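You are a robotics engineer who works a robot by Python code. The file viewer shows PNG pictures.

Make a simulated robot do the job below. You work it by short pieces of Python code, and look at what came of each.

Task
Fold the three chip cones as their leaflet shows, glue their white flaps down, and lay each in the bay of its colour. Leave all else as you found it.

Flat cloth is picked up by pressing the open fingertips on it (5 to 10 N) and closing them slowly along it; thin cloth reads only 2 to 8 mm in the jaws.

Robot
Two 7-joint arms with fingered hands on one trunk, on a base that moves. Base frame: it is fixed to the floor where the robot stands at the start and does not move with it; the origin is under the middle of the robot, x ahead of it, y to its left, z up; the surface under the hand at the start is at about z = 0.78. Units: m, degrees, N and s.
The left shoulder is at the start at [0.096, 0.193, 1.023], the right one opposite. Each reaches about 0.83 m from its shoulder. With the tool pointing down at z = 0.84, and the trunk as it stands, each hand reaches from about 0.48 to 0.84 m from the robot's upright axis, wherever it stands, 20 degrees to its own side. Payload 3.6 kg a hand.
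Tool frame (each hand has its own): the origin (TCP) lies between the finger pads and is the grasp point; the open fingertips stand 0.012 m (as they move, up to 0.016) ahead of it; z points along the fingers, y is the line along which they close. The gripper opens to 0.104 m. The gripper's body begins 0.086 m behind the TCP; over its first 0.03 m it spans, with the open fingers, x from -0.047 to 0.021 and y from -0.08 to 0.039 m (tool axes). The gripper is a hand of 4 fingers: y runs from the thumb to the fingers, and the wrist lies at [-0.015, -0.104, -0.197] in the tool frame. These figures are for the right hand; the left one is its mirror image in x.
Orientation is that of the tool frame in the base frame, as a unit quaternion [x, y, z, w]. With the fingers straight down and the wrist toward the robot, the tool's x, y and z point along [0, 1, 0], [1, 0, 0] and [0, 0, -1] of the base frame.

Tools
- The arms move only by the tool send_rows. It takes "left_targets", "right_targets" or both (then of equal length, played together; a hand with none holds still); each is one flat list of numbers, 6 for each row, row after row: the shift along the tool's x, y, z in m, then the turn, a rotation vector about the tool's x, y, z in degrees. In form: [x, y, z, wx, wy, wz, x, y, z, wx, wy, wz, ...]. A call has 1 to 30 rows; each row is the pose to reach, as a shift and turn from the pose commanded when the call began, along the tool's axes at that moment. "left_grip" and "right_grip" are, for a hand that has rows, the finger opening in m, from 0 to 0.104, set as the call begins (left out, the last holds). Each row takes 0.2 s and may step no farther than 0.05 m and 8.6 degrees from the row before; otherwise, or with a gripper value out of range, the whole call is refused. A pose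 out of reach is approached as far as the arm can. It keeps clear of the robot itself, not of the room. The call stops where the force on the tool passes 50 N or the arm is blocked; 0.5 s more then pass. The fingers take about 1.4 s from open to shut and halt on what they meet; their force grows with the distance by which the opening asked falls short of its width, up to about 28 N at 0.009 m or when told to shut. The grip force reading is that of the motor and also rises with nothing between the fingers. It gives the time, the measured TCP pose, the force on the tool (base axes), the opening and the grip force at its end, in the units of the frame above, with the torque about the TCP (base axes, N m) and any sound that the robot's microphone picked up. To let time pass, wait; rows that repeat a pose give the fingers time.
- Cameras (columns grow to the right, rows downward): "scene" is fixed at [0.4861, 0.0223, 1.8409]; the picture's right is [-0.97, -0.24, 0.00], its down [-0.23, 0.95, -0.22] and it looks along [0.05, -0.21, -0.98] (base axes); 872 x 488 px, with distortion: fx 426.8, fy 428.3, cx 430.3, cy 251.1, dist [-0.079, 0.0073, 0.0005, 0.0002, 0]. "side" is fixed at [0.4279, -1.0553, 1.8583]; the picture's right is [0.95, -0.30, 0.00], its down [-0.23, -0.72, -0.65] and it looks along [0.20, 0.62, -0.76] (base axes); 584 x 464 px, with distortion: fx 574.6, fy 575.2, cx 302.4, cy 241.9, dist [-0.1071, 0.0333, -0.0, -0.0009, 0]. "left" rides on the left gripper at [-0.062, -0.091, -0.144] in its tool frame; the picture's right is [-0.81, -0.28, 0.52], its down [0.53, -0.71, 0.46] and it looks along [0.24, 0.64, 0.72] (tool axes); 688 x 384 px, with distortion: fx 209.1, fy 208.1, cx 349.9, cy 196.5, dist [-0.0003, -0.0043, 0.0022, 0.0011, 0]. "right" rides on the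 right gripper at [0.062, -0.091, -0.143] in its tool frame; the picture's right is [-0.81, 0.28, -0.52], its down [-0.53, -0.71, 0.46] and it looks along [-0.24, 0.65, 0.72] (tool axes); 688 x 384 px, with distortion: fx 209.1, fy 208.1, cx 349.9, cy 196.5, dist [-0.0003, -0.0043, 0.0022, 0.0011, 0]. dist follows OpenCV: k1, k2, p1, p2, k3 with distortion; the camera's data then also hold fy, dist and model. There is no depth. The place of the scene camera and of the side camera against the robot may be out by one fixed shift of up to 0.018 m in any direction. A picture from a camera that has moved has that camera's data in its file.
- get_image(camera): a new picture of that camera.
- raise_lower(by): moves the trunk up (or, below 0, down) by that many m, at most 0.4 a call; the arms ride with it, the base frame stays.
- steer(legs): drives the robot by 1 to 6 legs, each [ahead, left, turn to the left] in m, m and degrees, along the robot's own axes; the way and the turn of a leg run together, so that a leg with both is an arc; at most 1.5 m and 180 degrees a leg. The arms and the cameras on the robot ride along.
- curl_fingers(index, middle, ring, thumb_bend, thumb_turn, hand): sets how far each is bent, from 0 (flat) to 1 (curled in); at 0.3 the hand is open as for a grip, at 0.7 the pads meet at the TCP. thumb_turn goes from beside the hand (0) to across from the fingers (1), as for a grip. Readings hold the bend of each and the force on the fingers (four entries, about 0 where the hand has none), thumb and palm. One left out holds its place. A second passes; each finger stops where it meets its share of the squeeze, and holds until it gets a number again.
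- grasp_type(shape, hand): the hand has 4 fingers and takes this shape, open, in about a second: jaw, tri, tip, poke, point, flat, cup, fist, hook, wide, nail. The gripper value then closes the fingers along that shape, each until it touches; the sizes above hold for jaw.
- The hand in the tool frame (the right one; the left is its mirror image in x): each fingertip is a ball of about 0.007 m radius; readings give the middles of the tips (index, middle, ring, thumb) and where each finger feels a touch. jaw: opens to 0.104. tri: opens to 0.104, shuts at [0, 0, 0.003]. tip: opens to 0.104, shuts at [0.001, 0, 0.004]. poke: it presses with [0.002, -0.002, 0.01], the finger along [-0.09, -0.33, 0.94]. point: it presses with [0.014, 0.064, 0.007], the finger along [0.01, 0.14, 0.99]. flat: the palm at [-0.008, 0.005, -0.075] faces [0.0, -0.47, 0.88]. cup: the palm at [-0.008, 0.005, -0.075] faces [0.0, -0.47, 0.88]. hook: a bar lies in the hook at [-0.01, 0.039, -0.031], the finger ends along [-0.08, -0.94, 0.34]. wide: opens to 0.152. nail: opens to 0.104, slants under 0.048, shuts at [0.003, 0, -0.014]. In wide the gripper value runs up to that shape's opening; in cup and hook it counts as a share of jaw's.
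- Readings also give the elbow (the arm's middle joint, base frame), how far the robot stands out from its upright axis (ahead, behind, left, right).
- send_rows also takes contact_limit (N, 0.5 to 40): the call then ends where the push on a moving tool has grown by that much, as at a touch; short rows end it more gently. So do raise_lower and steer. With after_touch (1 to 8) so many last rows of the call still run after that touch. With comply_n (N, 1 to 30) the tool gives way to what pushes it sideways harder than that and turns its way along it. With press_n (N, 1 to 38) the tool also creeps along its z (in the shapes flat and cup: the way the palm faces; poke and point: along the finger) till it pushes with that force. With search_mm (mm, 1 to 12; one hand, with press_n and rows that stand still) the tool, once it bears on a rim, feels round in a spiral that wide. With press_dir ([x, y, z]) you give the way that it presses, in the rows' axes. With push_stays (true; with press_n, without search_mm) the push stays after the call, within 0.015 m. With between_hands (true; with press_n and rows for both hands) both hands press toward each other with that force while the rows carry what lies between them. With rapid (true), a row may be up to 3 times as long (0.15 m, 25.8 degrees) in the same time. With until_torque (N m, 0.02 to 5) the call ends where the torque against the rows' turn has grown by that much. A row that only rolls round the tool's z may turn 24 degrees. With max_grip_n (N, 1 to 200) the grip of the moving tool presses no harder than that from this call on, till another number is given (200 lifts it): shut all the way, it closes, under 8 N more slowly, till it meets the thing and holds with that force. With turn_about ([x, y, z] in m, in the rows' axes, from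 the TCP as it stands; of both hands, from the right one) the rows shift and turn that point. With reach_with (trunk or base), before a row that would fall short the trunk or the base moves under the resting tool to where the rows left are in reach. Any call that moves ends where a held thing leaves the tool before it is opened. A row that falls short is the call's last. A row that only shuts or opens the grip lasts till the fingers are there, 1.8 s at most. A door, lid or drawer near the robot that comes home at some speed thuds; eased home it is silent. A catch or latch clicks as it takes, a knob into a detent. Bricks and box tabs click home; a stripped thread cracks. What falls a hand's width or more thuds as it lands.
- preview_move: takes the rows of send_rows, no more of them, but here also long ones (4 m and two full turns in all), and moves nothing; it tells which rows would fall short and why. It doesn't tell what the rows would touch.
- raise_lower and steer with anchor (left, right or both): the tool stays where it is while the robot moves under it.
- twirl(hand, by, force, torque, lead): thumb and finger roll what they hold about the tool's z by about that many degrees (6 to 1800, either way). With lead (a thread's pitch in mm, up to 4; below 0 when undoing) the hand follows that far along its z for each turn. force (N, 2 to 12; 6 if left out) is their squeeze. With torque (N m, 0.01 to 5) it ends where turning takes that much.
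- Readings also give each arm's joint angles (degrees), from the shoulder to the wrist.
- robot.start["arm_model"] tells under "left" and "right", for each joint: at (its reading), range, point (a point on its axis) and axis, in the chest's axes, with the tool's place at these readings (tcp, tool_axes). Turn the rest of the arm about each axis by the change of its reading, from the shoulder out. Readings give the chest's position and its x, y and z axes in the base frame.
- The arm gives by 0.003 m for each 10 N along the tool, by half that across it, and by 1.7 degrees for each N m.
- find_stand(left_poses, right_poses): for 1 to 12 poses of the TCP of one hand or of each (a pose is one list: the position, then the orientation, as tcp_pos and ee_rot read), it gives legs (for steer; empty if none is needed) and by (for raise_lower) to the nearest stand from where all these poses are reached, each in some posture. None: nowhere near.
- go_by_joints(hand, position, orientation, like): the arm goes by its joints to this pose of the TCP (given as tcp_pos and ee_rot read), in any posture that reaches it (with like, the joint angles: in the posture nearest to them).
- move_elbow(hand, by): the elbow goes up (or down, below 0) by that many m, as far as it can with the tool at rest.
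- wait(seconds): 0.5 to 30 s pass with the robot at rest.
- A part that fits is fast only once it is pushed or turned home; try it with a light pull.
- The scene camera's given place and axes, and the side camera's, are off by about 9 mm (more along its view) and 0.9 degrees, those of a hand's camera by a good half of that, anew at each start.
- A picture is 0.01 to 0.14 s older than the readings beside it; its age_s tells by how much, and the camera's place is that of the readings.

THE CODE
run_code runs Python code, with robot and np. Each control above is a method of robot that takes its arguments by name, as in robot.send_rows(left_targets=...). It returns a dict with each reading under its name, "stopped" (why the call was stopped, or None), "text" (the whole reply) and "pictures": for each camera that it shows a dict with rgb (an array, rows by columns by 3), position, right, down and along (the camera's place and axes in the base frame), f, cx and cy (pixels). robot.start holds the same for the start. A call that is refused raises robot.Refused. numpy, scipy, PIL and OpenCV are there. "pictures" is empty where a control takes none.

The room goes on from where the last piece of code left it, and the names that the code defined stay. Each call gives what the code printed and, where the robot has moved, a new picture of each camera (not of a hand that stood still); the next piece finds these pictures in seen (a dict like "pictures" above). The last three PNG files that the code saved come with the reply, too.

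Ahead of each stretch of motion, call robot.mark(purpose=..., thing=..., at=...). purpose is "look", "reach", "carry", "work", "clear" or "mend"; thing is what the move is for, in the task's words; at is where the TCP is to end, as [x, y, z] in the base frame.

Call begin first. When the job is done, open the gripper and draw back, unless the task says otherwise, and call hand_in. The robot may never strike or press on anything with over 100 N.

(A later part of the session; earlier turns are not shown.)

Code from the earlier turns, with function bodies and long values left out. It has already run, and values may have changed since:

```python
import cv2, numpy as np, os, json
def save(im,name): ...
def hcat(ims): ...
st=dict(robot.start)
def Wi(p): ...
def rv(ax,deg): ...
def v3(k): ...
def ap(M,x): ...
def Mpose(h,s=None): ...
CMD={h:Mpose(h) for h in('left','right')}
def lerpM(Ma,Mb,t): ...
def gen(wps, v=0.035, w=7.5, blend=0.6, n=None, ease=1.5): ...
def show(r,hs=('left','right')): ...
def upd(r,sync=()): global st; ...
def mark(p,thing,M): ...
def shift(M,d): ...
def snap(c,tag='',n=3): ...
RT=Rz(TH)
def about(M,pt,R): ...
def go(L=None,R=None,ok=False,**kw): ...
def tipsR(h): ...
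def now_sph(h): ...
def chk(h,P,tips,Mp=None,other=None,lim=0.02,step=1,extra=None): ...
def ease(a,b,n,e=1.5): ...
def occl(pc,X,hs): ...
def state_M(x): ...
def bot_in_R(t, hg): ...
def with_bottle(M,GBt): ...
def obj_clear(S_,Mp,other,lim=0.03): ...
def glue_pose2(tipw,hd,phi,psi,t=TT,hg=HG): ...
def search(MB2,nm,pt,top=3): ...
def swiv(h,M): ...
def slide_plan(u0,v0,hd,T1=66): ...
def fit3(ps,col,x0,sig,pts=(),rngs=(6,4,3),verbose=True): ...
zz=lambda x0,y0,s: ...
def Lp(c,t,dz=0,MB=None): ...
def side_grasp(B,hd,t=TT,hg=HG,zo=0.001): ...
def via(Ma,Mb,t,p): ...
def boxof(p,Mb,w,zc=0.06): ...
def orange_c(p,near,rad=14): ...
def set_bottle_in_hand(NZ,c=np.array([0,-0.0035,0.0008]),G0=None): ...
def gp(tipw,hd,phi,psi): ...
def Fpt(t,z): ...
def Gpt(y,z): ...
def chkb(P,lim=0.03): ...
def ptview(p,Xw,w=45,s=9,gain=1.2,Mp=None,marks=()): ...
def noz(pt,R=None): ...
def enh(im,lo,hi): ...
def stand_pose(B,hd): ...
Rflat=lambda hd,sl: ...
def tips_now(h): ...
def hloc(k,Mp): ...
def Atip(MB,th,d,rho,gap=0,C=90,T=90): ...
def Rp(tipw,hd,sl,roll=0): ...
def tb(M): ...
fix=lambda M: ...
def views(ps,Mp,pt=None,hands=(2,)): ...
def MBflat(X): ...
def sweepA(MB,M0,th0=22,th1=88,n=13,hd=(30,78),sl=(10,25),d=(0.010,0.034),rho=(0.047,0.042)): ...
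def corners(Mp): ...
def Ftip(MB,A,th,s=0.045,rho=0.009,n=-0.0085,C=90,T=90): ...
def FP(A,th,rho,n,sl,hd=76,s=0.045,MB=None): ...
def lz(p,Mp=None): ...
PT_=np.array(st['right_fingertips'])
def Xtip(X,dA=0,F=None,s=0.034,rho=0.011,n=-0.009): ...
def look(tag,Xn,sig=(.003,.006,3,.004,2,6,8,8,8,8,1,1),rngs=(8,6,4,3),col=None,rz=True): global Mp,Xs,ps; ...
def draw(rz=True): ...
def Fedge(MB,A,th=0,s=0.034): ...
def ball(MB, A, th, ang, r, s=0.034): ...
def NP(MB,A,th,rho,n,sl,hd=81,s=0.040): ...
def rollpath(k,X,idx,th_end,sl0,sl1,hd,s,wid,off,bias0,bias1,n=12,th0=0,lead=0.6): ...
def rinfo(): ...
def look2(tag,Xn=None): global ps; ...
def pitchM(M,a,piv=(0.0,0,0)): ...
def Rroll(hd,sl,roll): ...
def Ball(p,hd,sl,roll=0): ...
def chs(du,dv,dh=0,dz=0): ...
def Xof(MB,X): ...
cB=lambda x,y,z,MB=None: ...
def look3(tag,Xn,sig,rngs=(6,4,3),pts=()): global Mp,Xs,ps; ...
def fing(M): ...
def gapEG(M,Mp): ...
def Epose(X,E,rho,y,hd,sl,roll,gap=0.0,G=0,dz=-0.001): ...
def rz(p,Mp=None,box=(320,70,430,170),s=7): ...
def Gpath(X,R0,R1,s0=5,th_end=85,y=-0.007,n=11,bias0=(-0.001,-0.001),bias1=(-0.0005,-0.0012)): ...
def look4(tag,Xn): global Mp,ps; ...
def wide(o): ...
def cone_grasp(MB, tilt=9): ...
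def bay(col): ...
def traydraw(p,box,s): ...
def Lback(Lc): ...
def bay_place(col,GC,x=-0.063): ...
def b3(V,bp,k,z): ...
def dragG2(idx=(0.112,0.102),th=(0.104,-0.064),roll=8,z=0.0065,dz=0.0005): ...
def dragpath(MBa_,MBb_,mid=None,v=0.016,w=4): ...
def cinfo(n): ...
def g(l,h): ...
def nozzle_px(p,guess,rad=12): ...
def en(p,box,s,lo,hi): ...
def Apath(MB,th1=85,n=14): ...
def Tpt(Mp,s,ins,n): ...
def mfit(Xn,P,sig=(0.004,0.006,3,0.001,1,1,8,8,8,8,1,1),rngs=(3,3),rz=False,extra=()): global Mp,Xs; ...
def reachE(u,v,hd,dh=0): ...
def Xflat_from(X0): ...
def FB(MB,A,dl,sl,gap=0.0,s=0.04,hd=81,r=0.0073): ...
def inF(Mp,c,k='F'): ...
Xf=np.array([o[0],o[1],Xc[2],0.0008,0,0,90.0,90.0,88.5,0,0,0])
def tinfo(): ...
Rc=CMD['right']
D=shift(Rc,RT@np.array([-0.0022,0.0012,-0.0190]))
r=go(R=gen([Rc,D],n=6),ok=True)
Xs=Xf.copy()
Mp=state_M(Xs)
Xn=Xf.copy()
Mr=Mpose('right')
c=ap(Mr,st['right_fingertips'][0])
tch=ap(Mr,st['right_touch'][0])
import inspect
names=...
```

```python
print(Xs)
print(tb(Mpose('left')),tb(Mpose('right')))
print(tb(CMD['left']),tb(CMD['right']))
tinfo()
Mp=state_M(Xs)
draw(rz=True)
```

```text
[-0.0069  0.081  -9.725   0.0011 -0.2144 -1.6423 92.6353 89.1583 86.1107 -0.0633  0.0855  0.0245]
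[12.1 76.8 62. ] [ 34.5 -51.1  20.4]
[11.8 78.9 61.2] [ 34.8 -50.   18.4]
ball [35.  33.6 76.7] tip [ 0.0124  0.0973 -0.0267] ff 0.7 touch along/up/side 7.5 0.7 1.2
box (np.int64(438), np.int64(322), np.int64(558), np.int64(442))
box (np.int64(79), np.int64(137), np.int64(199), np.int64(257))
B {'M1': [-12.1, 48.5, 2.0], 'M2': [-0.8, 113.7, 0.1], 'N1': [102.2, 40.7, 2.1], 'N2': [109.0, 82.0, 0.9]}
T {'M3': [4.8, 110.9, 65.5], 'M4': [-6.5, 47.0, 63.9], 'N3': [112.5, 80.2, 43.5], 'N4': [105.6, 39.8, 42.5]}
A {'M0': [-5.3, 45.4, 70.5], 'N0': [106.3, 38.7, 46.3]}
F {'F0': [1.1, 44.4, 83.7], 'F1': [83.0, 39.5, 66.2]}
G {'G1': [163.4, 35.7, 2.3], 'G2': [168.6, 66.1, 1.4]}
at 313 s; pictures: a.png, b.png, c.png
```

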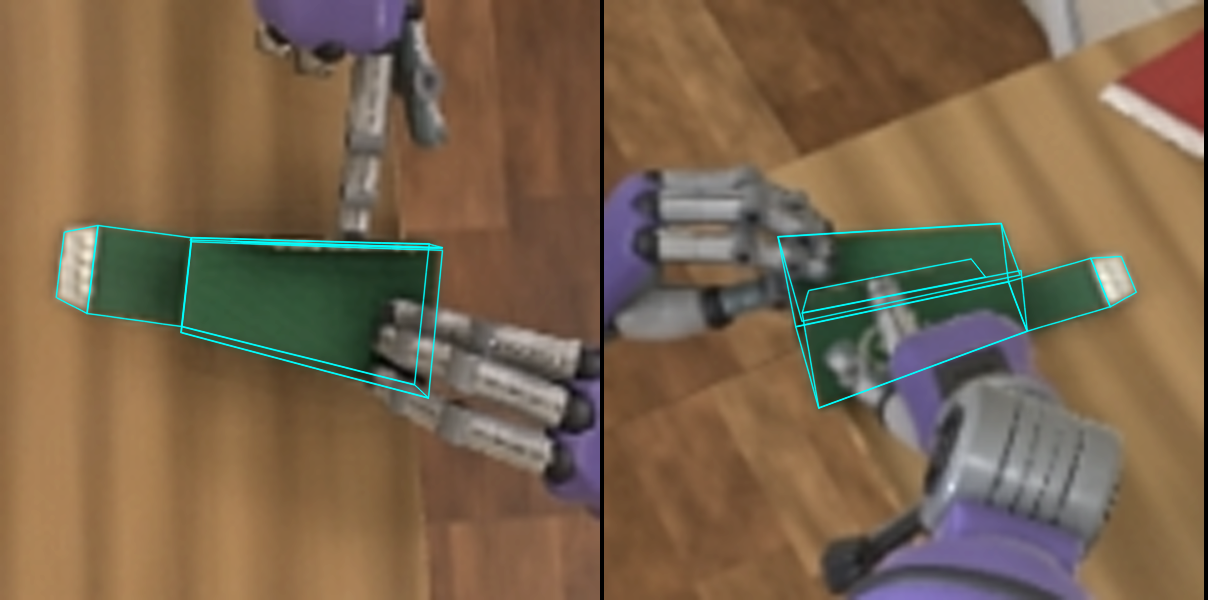

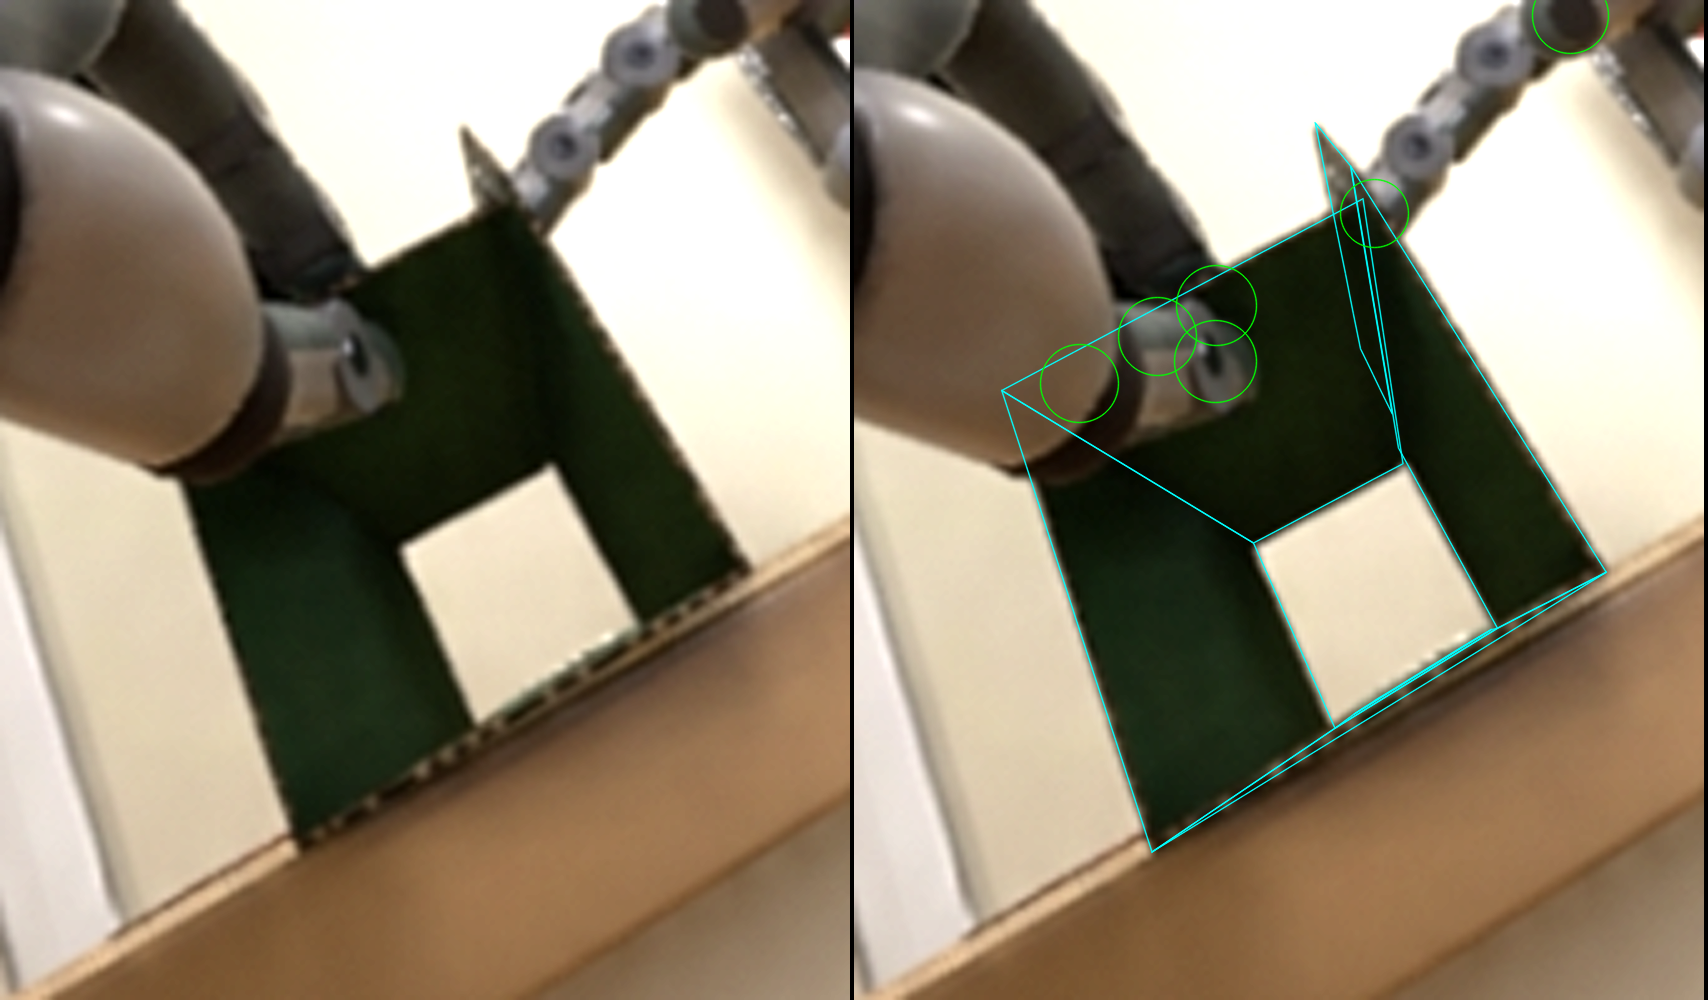

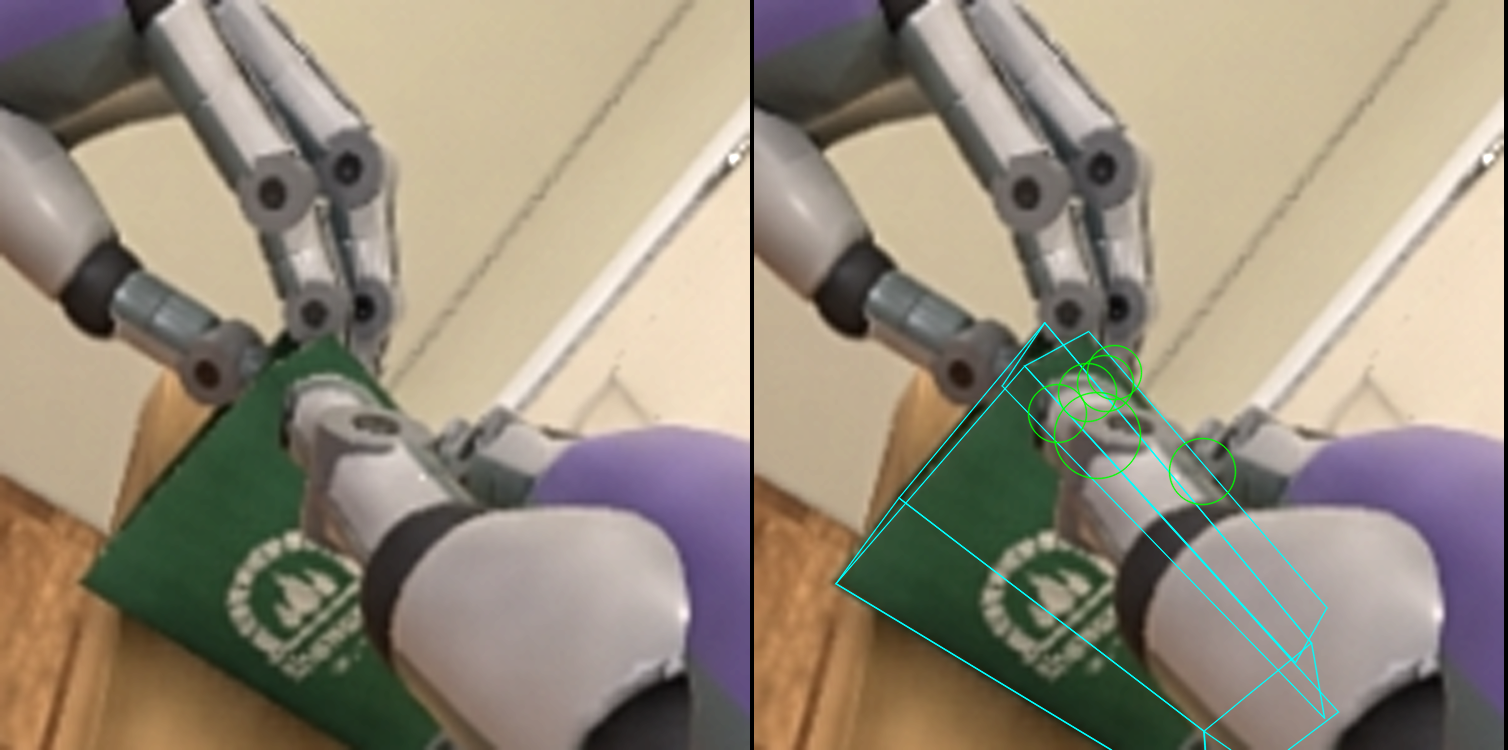

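```python
Y=Xs.copy(); Y[9]=0
def rp0(Y,sl,hd,s,wid):
    d=np.radians(sl); return hloc('F',state_M(Y))(s,wid+0.0065*np.sin(d),-0.0007-0.0065*np.cos(d))
p0=rp0(Y,10,81,0.039,0.0145); pc=ap(CMD['right'],PT_[0])
off=(pc-p0)@RT; print('off',off*1e3,(Wi(p0)*1e3).round(1))
PF=rollpath('F',Y,9,91,10,44,81,0.039,0.0145,off,bias0=[0,0.002,-0.0003],bias1=[0,0.0015,0.0])
for M in PF: print((Wi(ap(M,PT_[0]))*1e3).round(1))
Mq=state_M(Xs); a_=ap(Mq['T'],v3('M3')); b_=ap(Mq['T'],v3('N3'))
Lup=about(CMD['left'],a_,rv(b_-a_,-1.5)); print(tb(Lup),tb(CMD['left']))
chk('right',PF,tipsR('right'),other=now_sph('left'))
print(st['left_wrist_force']@RT if isinstance(st['left_wrist_force'],np.ndarray) else np.array(st['left_wrist_force'])@RT)
```

```text
off [ 0.0343 -0.5914 -5.5273] [35.6 35.2 77.2]
[35.7 35.6 71.9]
[35.9 38.8 72.2]
[36.1 41.7 72.2]
[36.2 43.9 72. ]
[36.2 45.9 71.5]
[36.1 47.7 70.7]
[36.  49.3 69.6]
[35.8 50.7 68.4]
[35.5 51.7 67.1]
[35.3 52.4 65.7]
[35.  52.8 64.4]
[34.9 52.9 63.9]
[11.9 78.9 62. ] [11.8 78.9 61.2]
right 12 rows margin 31 maxstep 4 (array([103.,  28., -62.,  80.,  95., -55., -36.]), array([123.,  10., -72.,  61.,  87., -84., -24.]))
    other:13(idx7/idx7@11)
[ 0.4658 -0.9555  3.6   ]
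at 313 s; pictures: none, as the robot has not moved
```

```python
mark('work','green cone: white side flap',PF[-1])
PL=[lerpM(CMD['left'],Lup,t) for t in np.minimum(1,np.arange(1,15)/5)]
r=go(L=PL,R=PF+[PF[-1]]*2)
tinfo()
ps=[snap(c,'f1') for c in ('scene','side','left','right')]
Xn=Xs.copy(); Xn[9]=88; Mp=state_M(Xn); draw(rz=True)
```

```text
t 315.8 stopped: None
 left: uvz [11.9 76.7 62.2] err [-0.1 -2.2  0.2] 0.4deg F [-0.4  1.3  4. ] open 0.0 grip 17.3 ff [11.3, 5.0, 3.6, 0.1, 15.7, 0.0] q [76, 58, -68, 102, -107, -42, 163] el [-409.  322.  101.]
 right: uvz [ 30.  -48.3  68.2] err [-1.6 -1.4  1.7] 0.8deg F [-0.1 -1.3  2.3] open 0.0395 grip 1.2 ff [2.0, 0.0, 0.0, 0.0, 0.0, 0.0] q [124, 12, -74, 63, 88, -82, -23] el [-139. -319.  227.]
  left_mean force: [-0.71, 0.77, 3.15] | left_touch: [[-0.0019, 0.0016, 0.0027], [0.0102, 0.0011, 0.0026], [0.0279, -0.0007, -0.0002], [0.002, -0.0006, 0.0032]] | right_mean force: [0.45, -1.01, 2.15] | right_touch: [[0.0122, 0.0986, -0.02], -, -, -] | left joints allow a turn about the tool's z of: [110.0, -200.0] | right joints allow a turn about the tool's z of: [140.0, -30.0]
ball [34.6 52.7 67.1] tip [ 0.0115  0.0971 -0.0258] ff 2.0 touch along/up/side 4.0 -4.4 0.7
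box (np.int64(438), np.int64(322), np.int64(558), np.int64(442))
box (np.int64(79), np.int64(137), np.int64(199), np.int64(257))
B {'M1': [-12.1, 48.5, 2.0], 'M2': [-0.8, 113.7, 0.1], 'N1': [102.2, 40.7, 2.1], 'N2': [109.0, 82.0, 0.9]}
T {'M3': [4.8, 110.9, 65.5], 'M4': [-6.5, 47.0, 63.9], 'N3': [112.5, 80.2, 43.5], 'N4': [105.6, 39.8, 42.5]}
A {'M0': [-5.3, 45.4, 70.5], 'N0': [106.3, 38.7, 46.3]}
F {'F0': [-0.8, 59.4, 70.8], 'F1': [81.1, 54.7, 53.0]}
G {'G1': [163.4, 35.7, 2.3], 'G2': [168.6, 66.1, 1.4]}
at 316 s; pictures: scene, right, left, side, a.png, b.png, c.png
```

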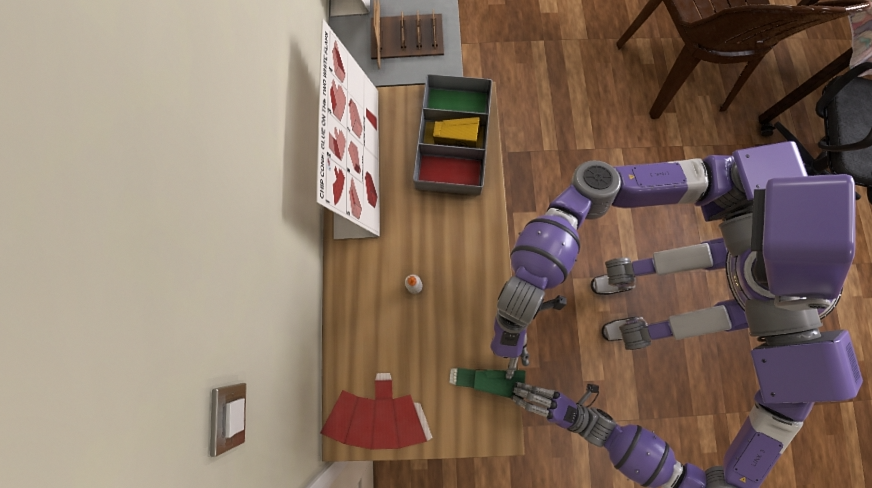

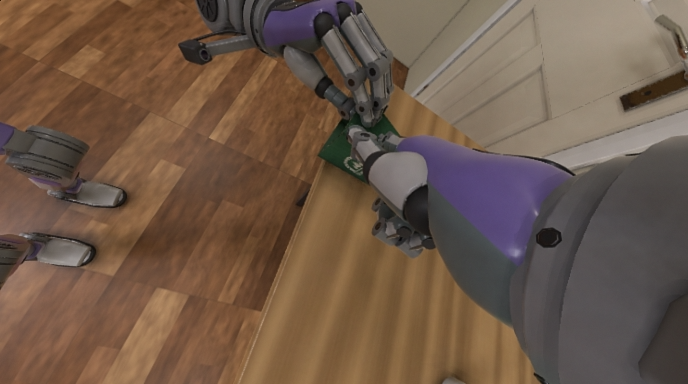

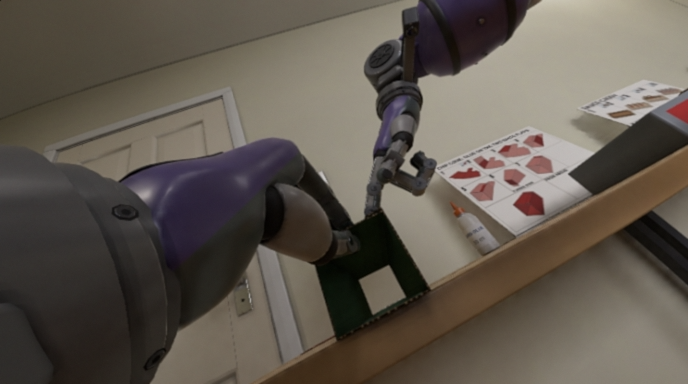

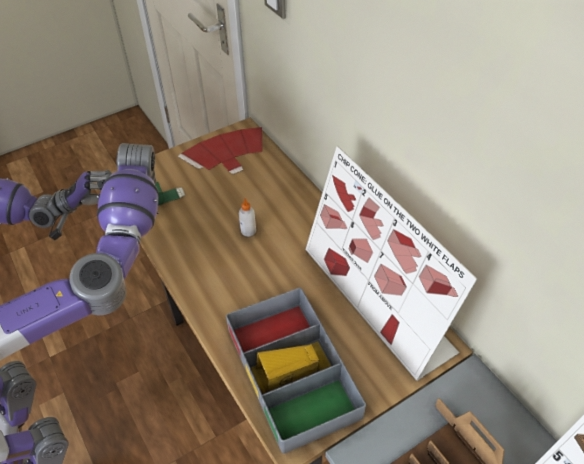

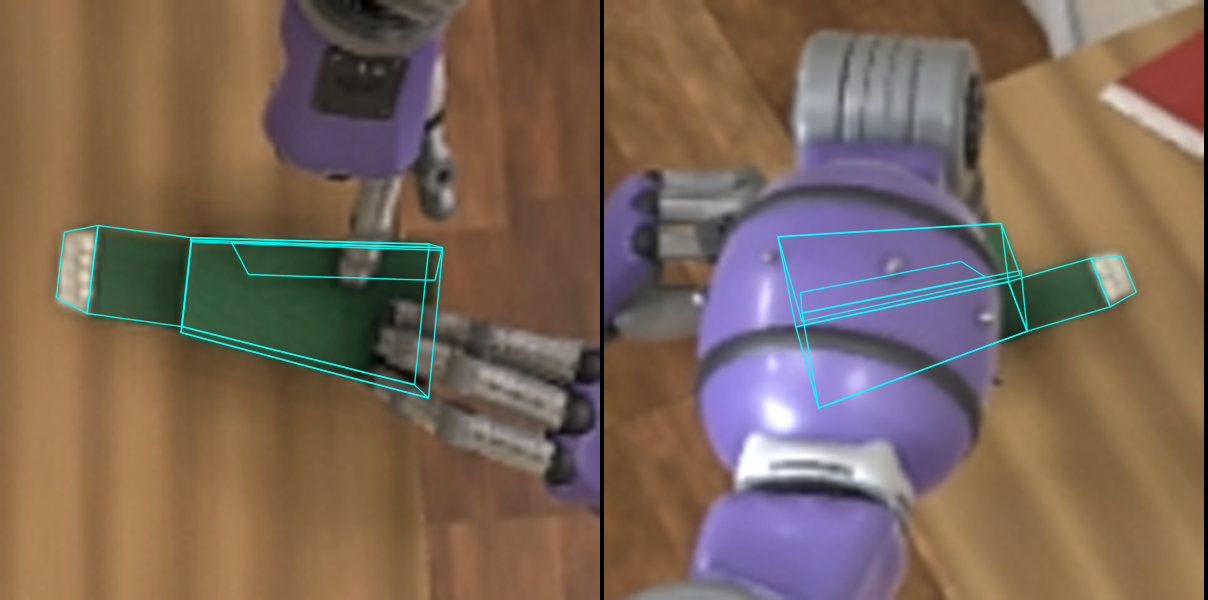

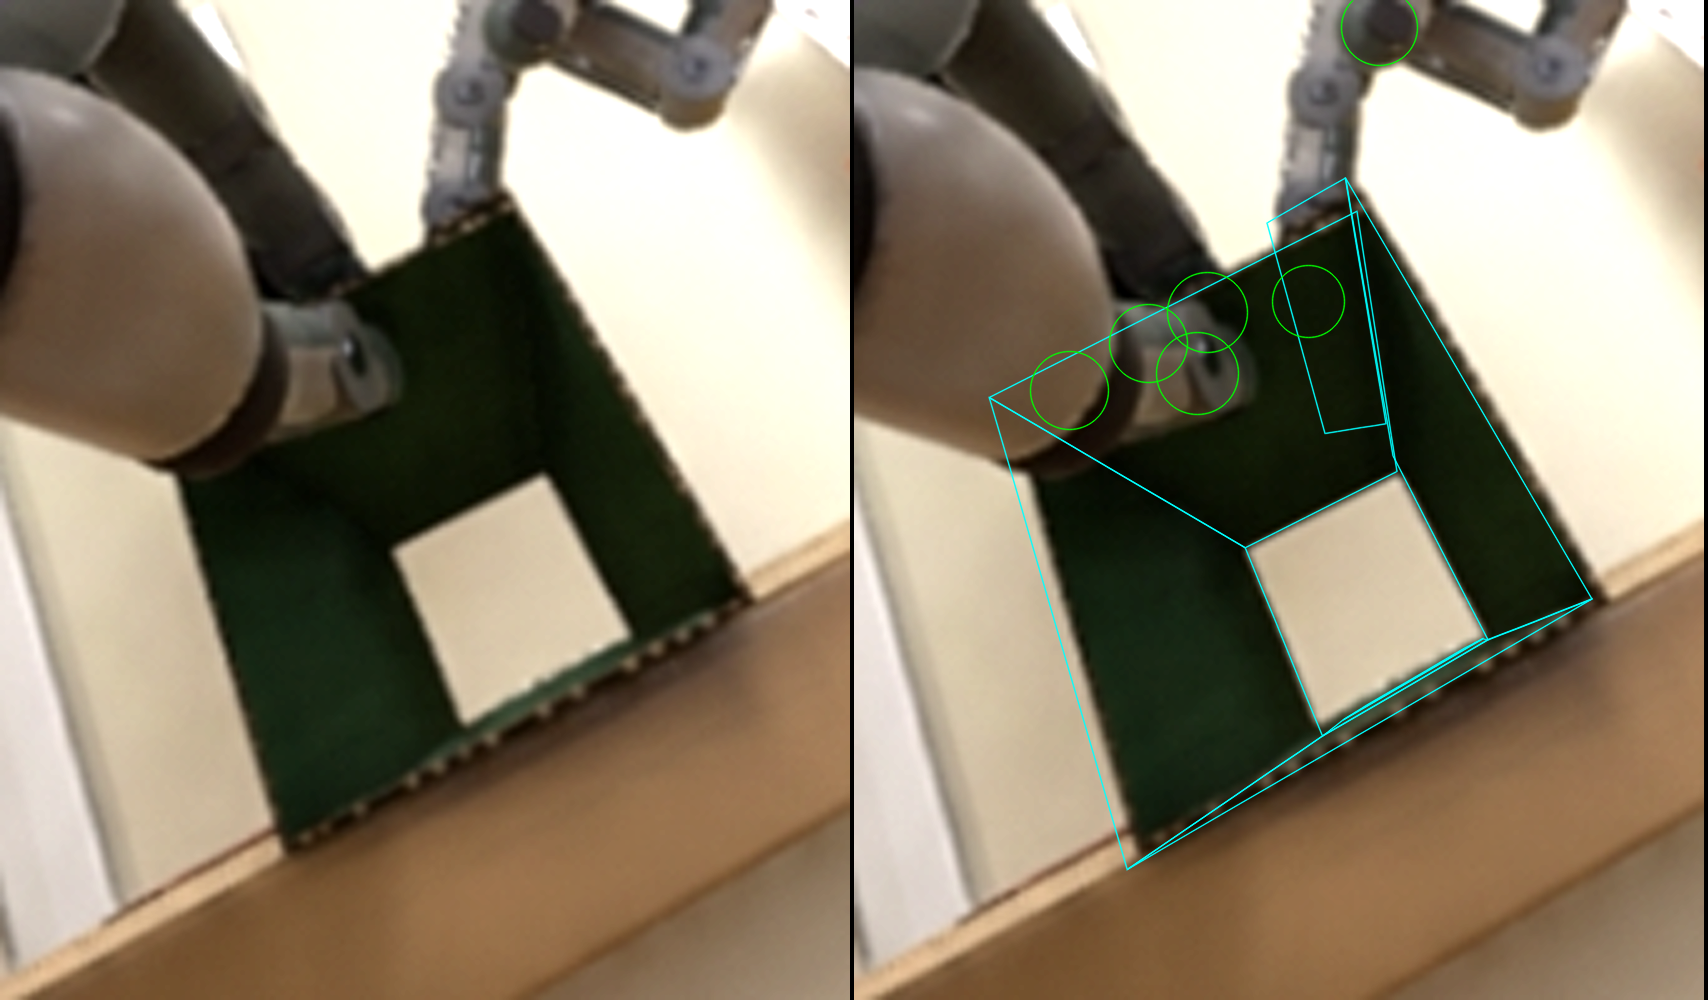

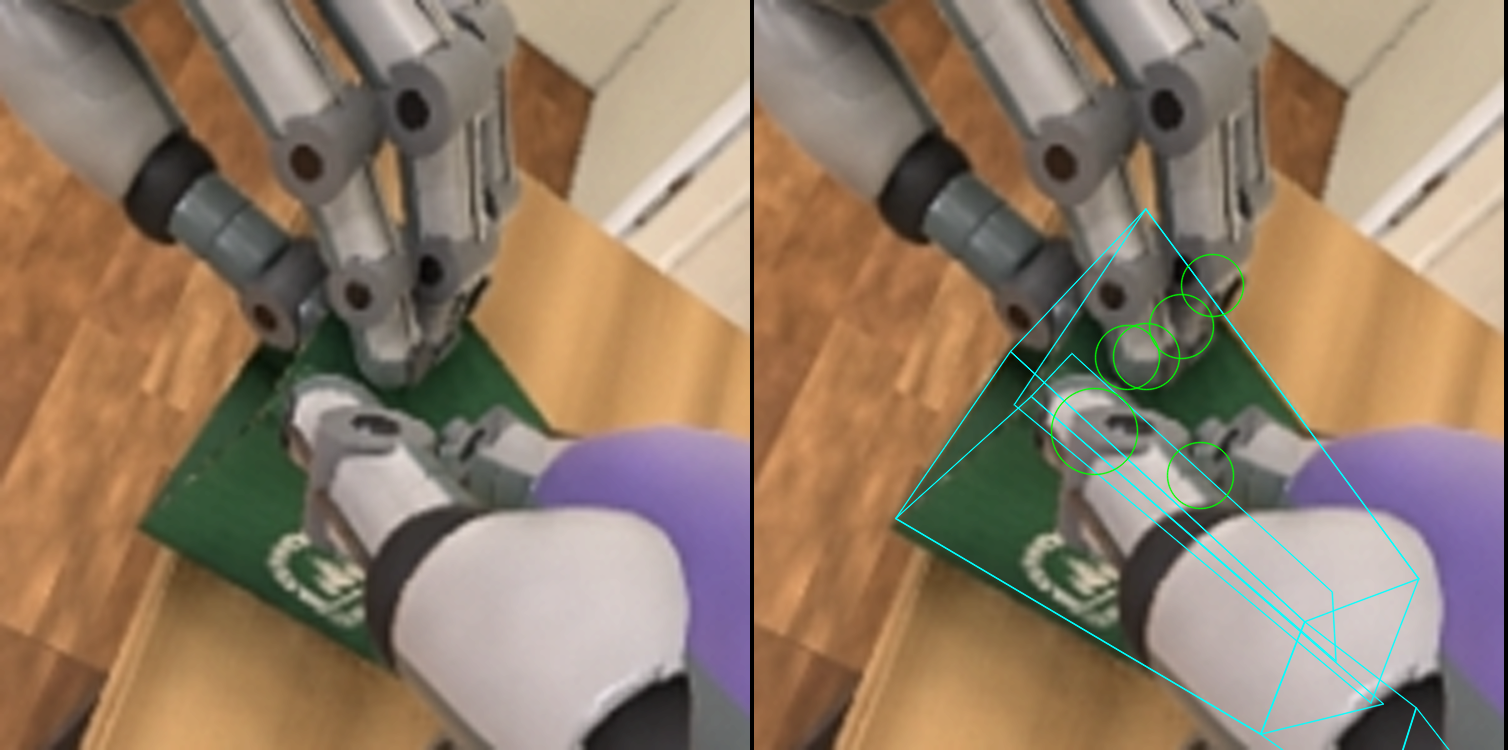

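```python
P0=CMD['right']; Pp=shift(P0,[0.0002,0,-0.0014])
mark('work','green cone: press white side flap',Pp)
r=go(R=[lerpM(P0,Pp,0.6),Pp]); tinfo()
r=upd(robot.wait(seconds=8)); show(r); tinfo()
ps=[snap(c,'f2') for c in ('scene','side','left','right')]
save(hcat([lz(ps[2])]),'b.png')
```

```text
t 316.4 stopped: None
 right: uvz [ 31.7 -48.8  66.8] err [-0.2 -1.8  1.7] 0.8deg F [ 0.1 -0.8  2.7] open 0.0394 grip 0.5 ff [2.0, 0.0, 0.1, 0.0, 0.0, 0.0] q [123, 12, -74, 63, 88, -82, -24] el [-139. -320.  228.]
  left_touch: [[-0.0021, 0.0017, 0.0018], [0.01, 0.0013, 0.0029], [0.0278, -0.0009, 0.0007], [0.0017, 0.0001, 0.0031]] | right_touch: [[0.0122, 0.0994, -0.0213], -, -, -] | right joints allow a turn about the tool's z of: [140.0, -30.0]
ball [36.2 53.1 66.1] tip [ 0.0115  0.0978 -0.0264] ff 2.0 touch along/up/side 3.8 -3.7 0.7
t 324.4 stopped: None
 left: uvz [11.6 76.8 62.1] err [-0.4 -2.1  0.1] 0.3deg F [ 0.5 -0.1  3.2] open 0.0 grip 18.2 ff [11.6, 5.0, 3.6, 0.0, 15.8, 0.1] q [76, 58, -68, 102, -107, -42, 163] el [-409.  322.  101.]
 right: uvz [ 31.7 -48.8  66.7] err [-0.2 -1.8  1.6] 0.8deg F [ 0.7 -0.2  2.7] open 0.0393 grip 1.0 ff [1.9, 0.0, 0.0, 0.0, 0.0, 0.0] q [123, 12, -74, 63, 88, -82, -24] el [-139. -320.  228.]
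  left_mean force: [-0.28, 0.52, 3.39] | left_touch: [[-0.002, 0.0026, 0.0023], [0.0099, 0.0004, 0.0036], [0.0288, -0.0009, 0.0004], [0.0024, -0.0007, 0.0024]] | right_mean force: [0.08, -0.56, 1.94] | right_touch: [[0.0124, 0.0997, -0.0209], -, -, -]
ball [36.2 53.1 66. ] tip [ 0.0115  0.0978 -0.0264] ff 1.9 touch along/up/side 4.3 -3.9 0.9
at 324 s; pictures: scene, side, b.png
```

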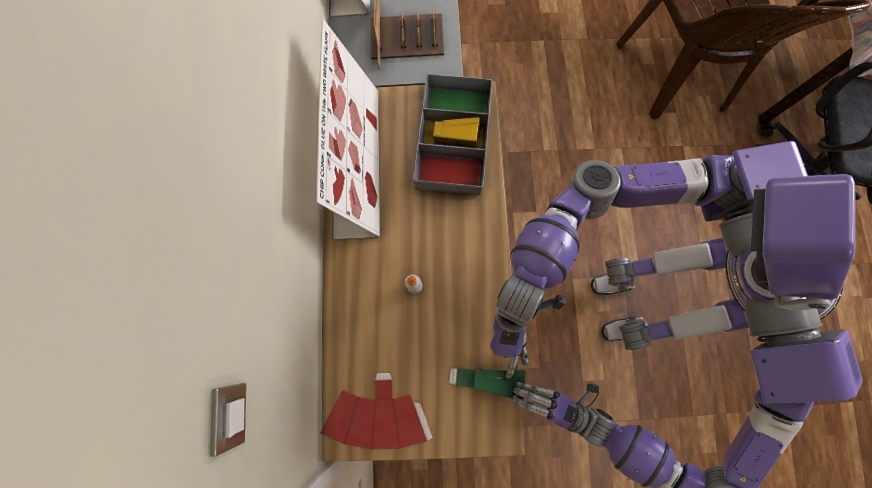

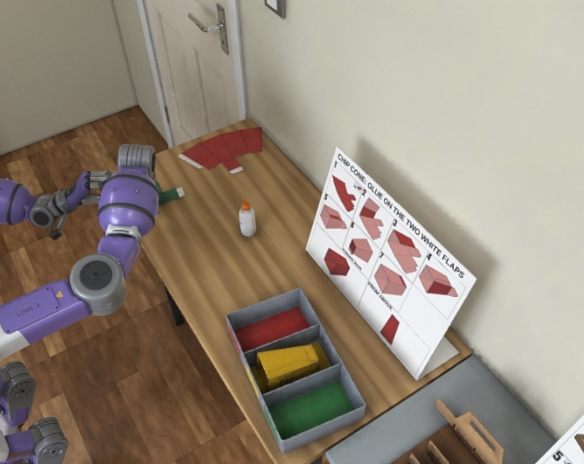

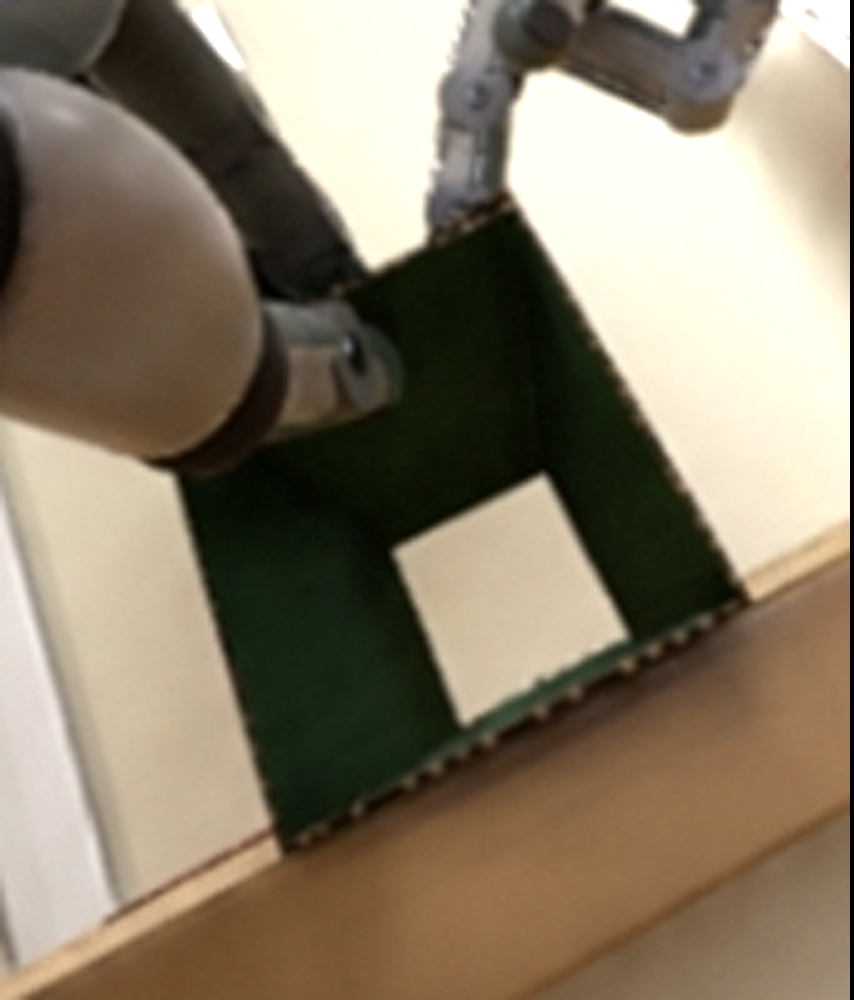

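```python
P0=CMD['right']; Pu=shift(P0,[0.0005,-0.001,0.009])
mark('clear','green cone: white side flap',Pu)
r=go(R=[lerpM(P0,Pu,t) for t in ease(0,1,4)]); tinfo()
ps=[snap(c,'f3') for c in ('scene','side','left','right')]
Xn=Xs.copy(); Xn[3]=0.0008; Xn[5]=0; Xn[6:10]=[89.4,89.4,89.4,90]; Mp=state_M(Xn); draw(rz=True)
```

```text
t 325.5 stopped: None
 right: uvz [ 32.2 -50.   75.9] err [-0.2 -2.   1.8] 0.5deg F [ 0.4 -0.   0.7] open 0.0392 grip 0.2 ff [0.2, 0.1, 0.1, 0.0, 0.0, 0.1] q [124, 11, -73, 62, 88, -83, -24] el [-140. -317.  232.]
  left_touch: [[-0.0023, 0.0023, 0.0038], [0.0099, 0.0003, 0.0031], [0.0284, -0.001, 0.0001], [0.0025, -0.0005, 0.0025]] | right joints allow a turn about the tool's z of: [140.0, -30.0]
ball [37.4 50.5 73.9] tip [ 0.0108  0.0967 -0.0254] ff 0.2 no touch reading
box (np.int64(438), np.int64(321), np.int64(558), np.int64(441))
box (np.int64(79), np.int64(138), np.int64(199), np.int64(258))
B {'M1': [-12.1, 48.5, 0.8], 'M2': [-0.8, 113.7, 0.8], 'N1': [102.2, 40.7, 1.2], 'N2': [109.0, 82.0, 1.2]}
T {'M3': [5.5, 112.6, 66.1], 'M4': [-5.8, 48.7, 66.1], 'N3': [113.0, 81.3, 43.8], 'N4': [106.0, 40.9, 43.7]}
A {'M0': [-5.3, 47.3, 69.3], 'N0': [106.3, 39.9, 45.4]}
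F {'F0': [-1.0, 61.4, 68.7], 'F1': [80.9, 56.2, 51.2]}
G {'G1': [163.4, 35.6, 1.6], 'G2': [168.6, 66.1, 1.6]}
at 326 s; pictures: scene, right, side, a.png, b.png, c.png
```

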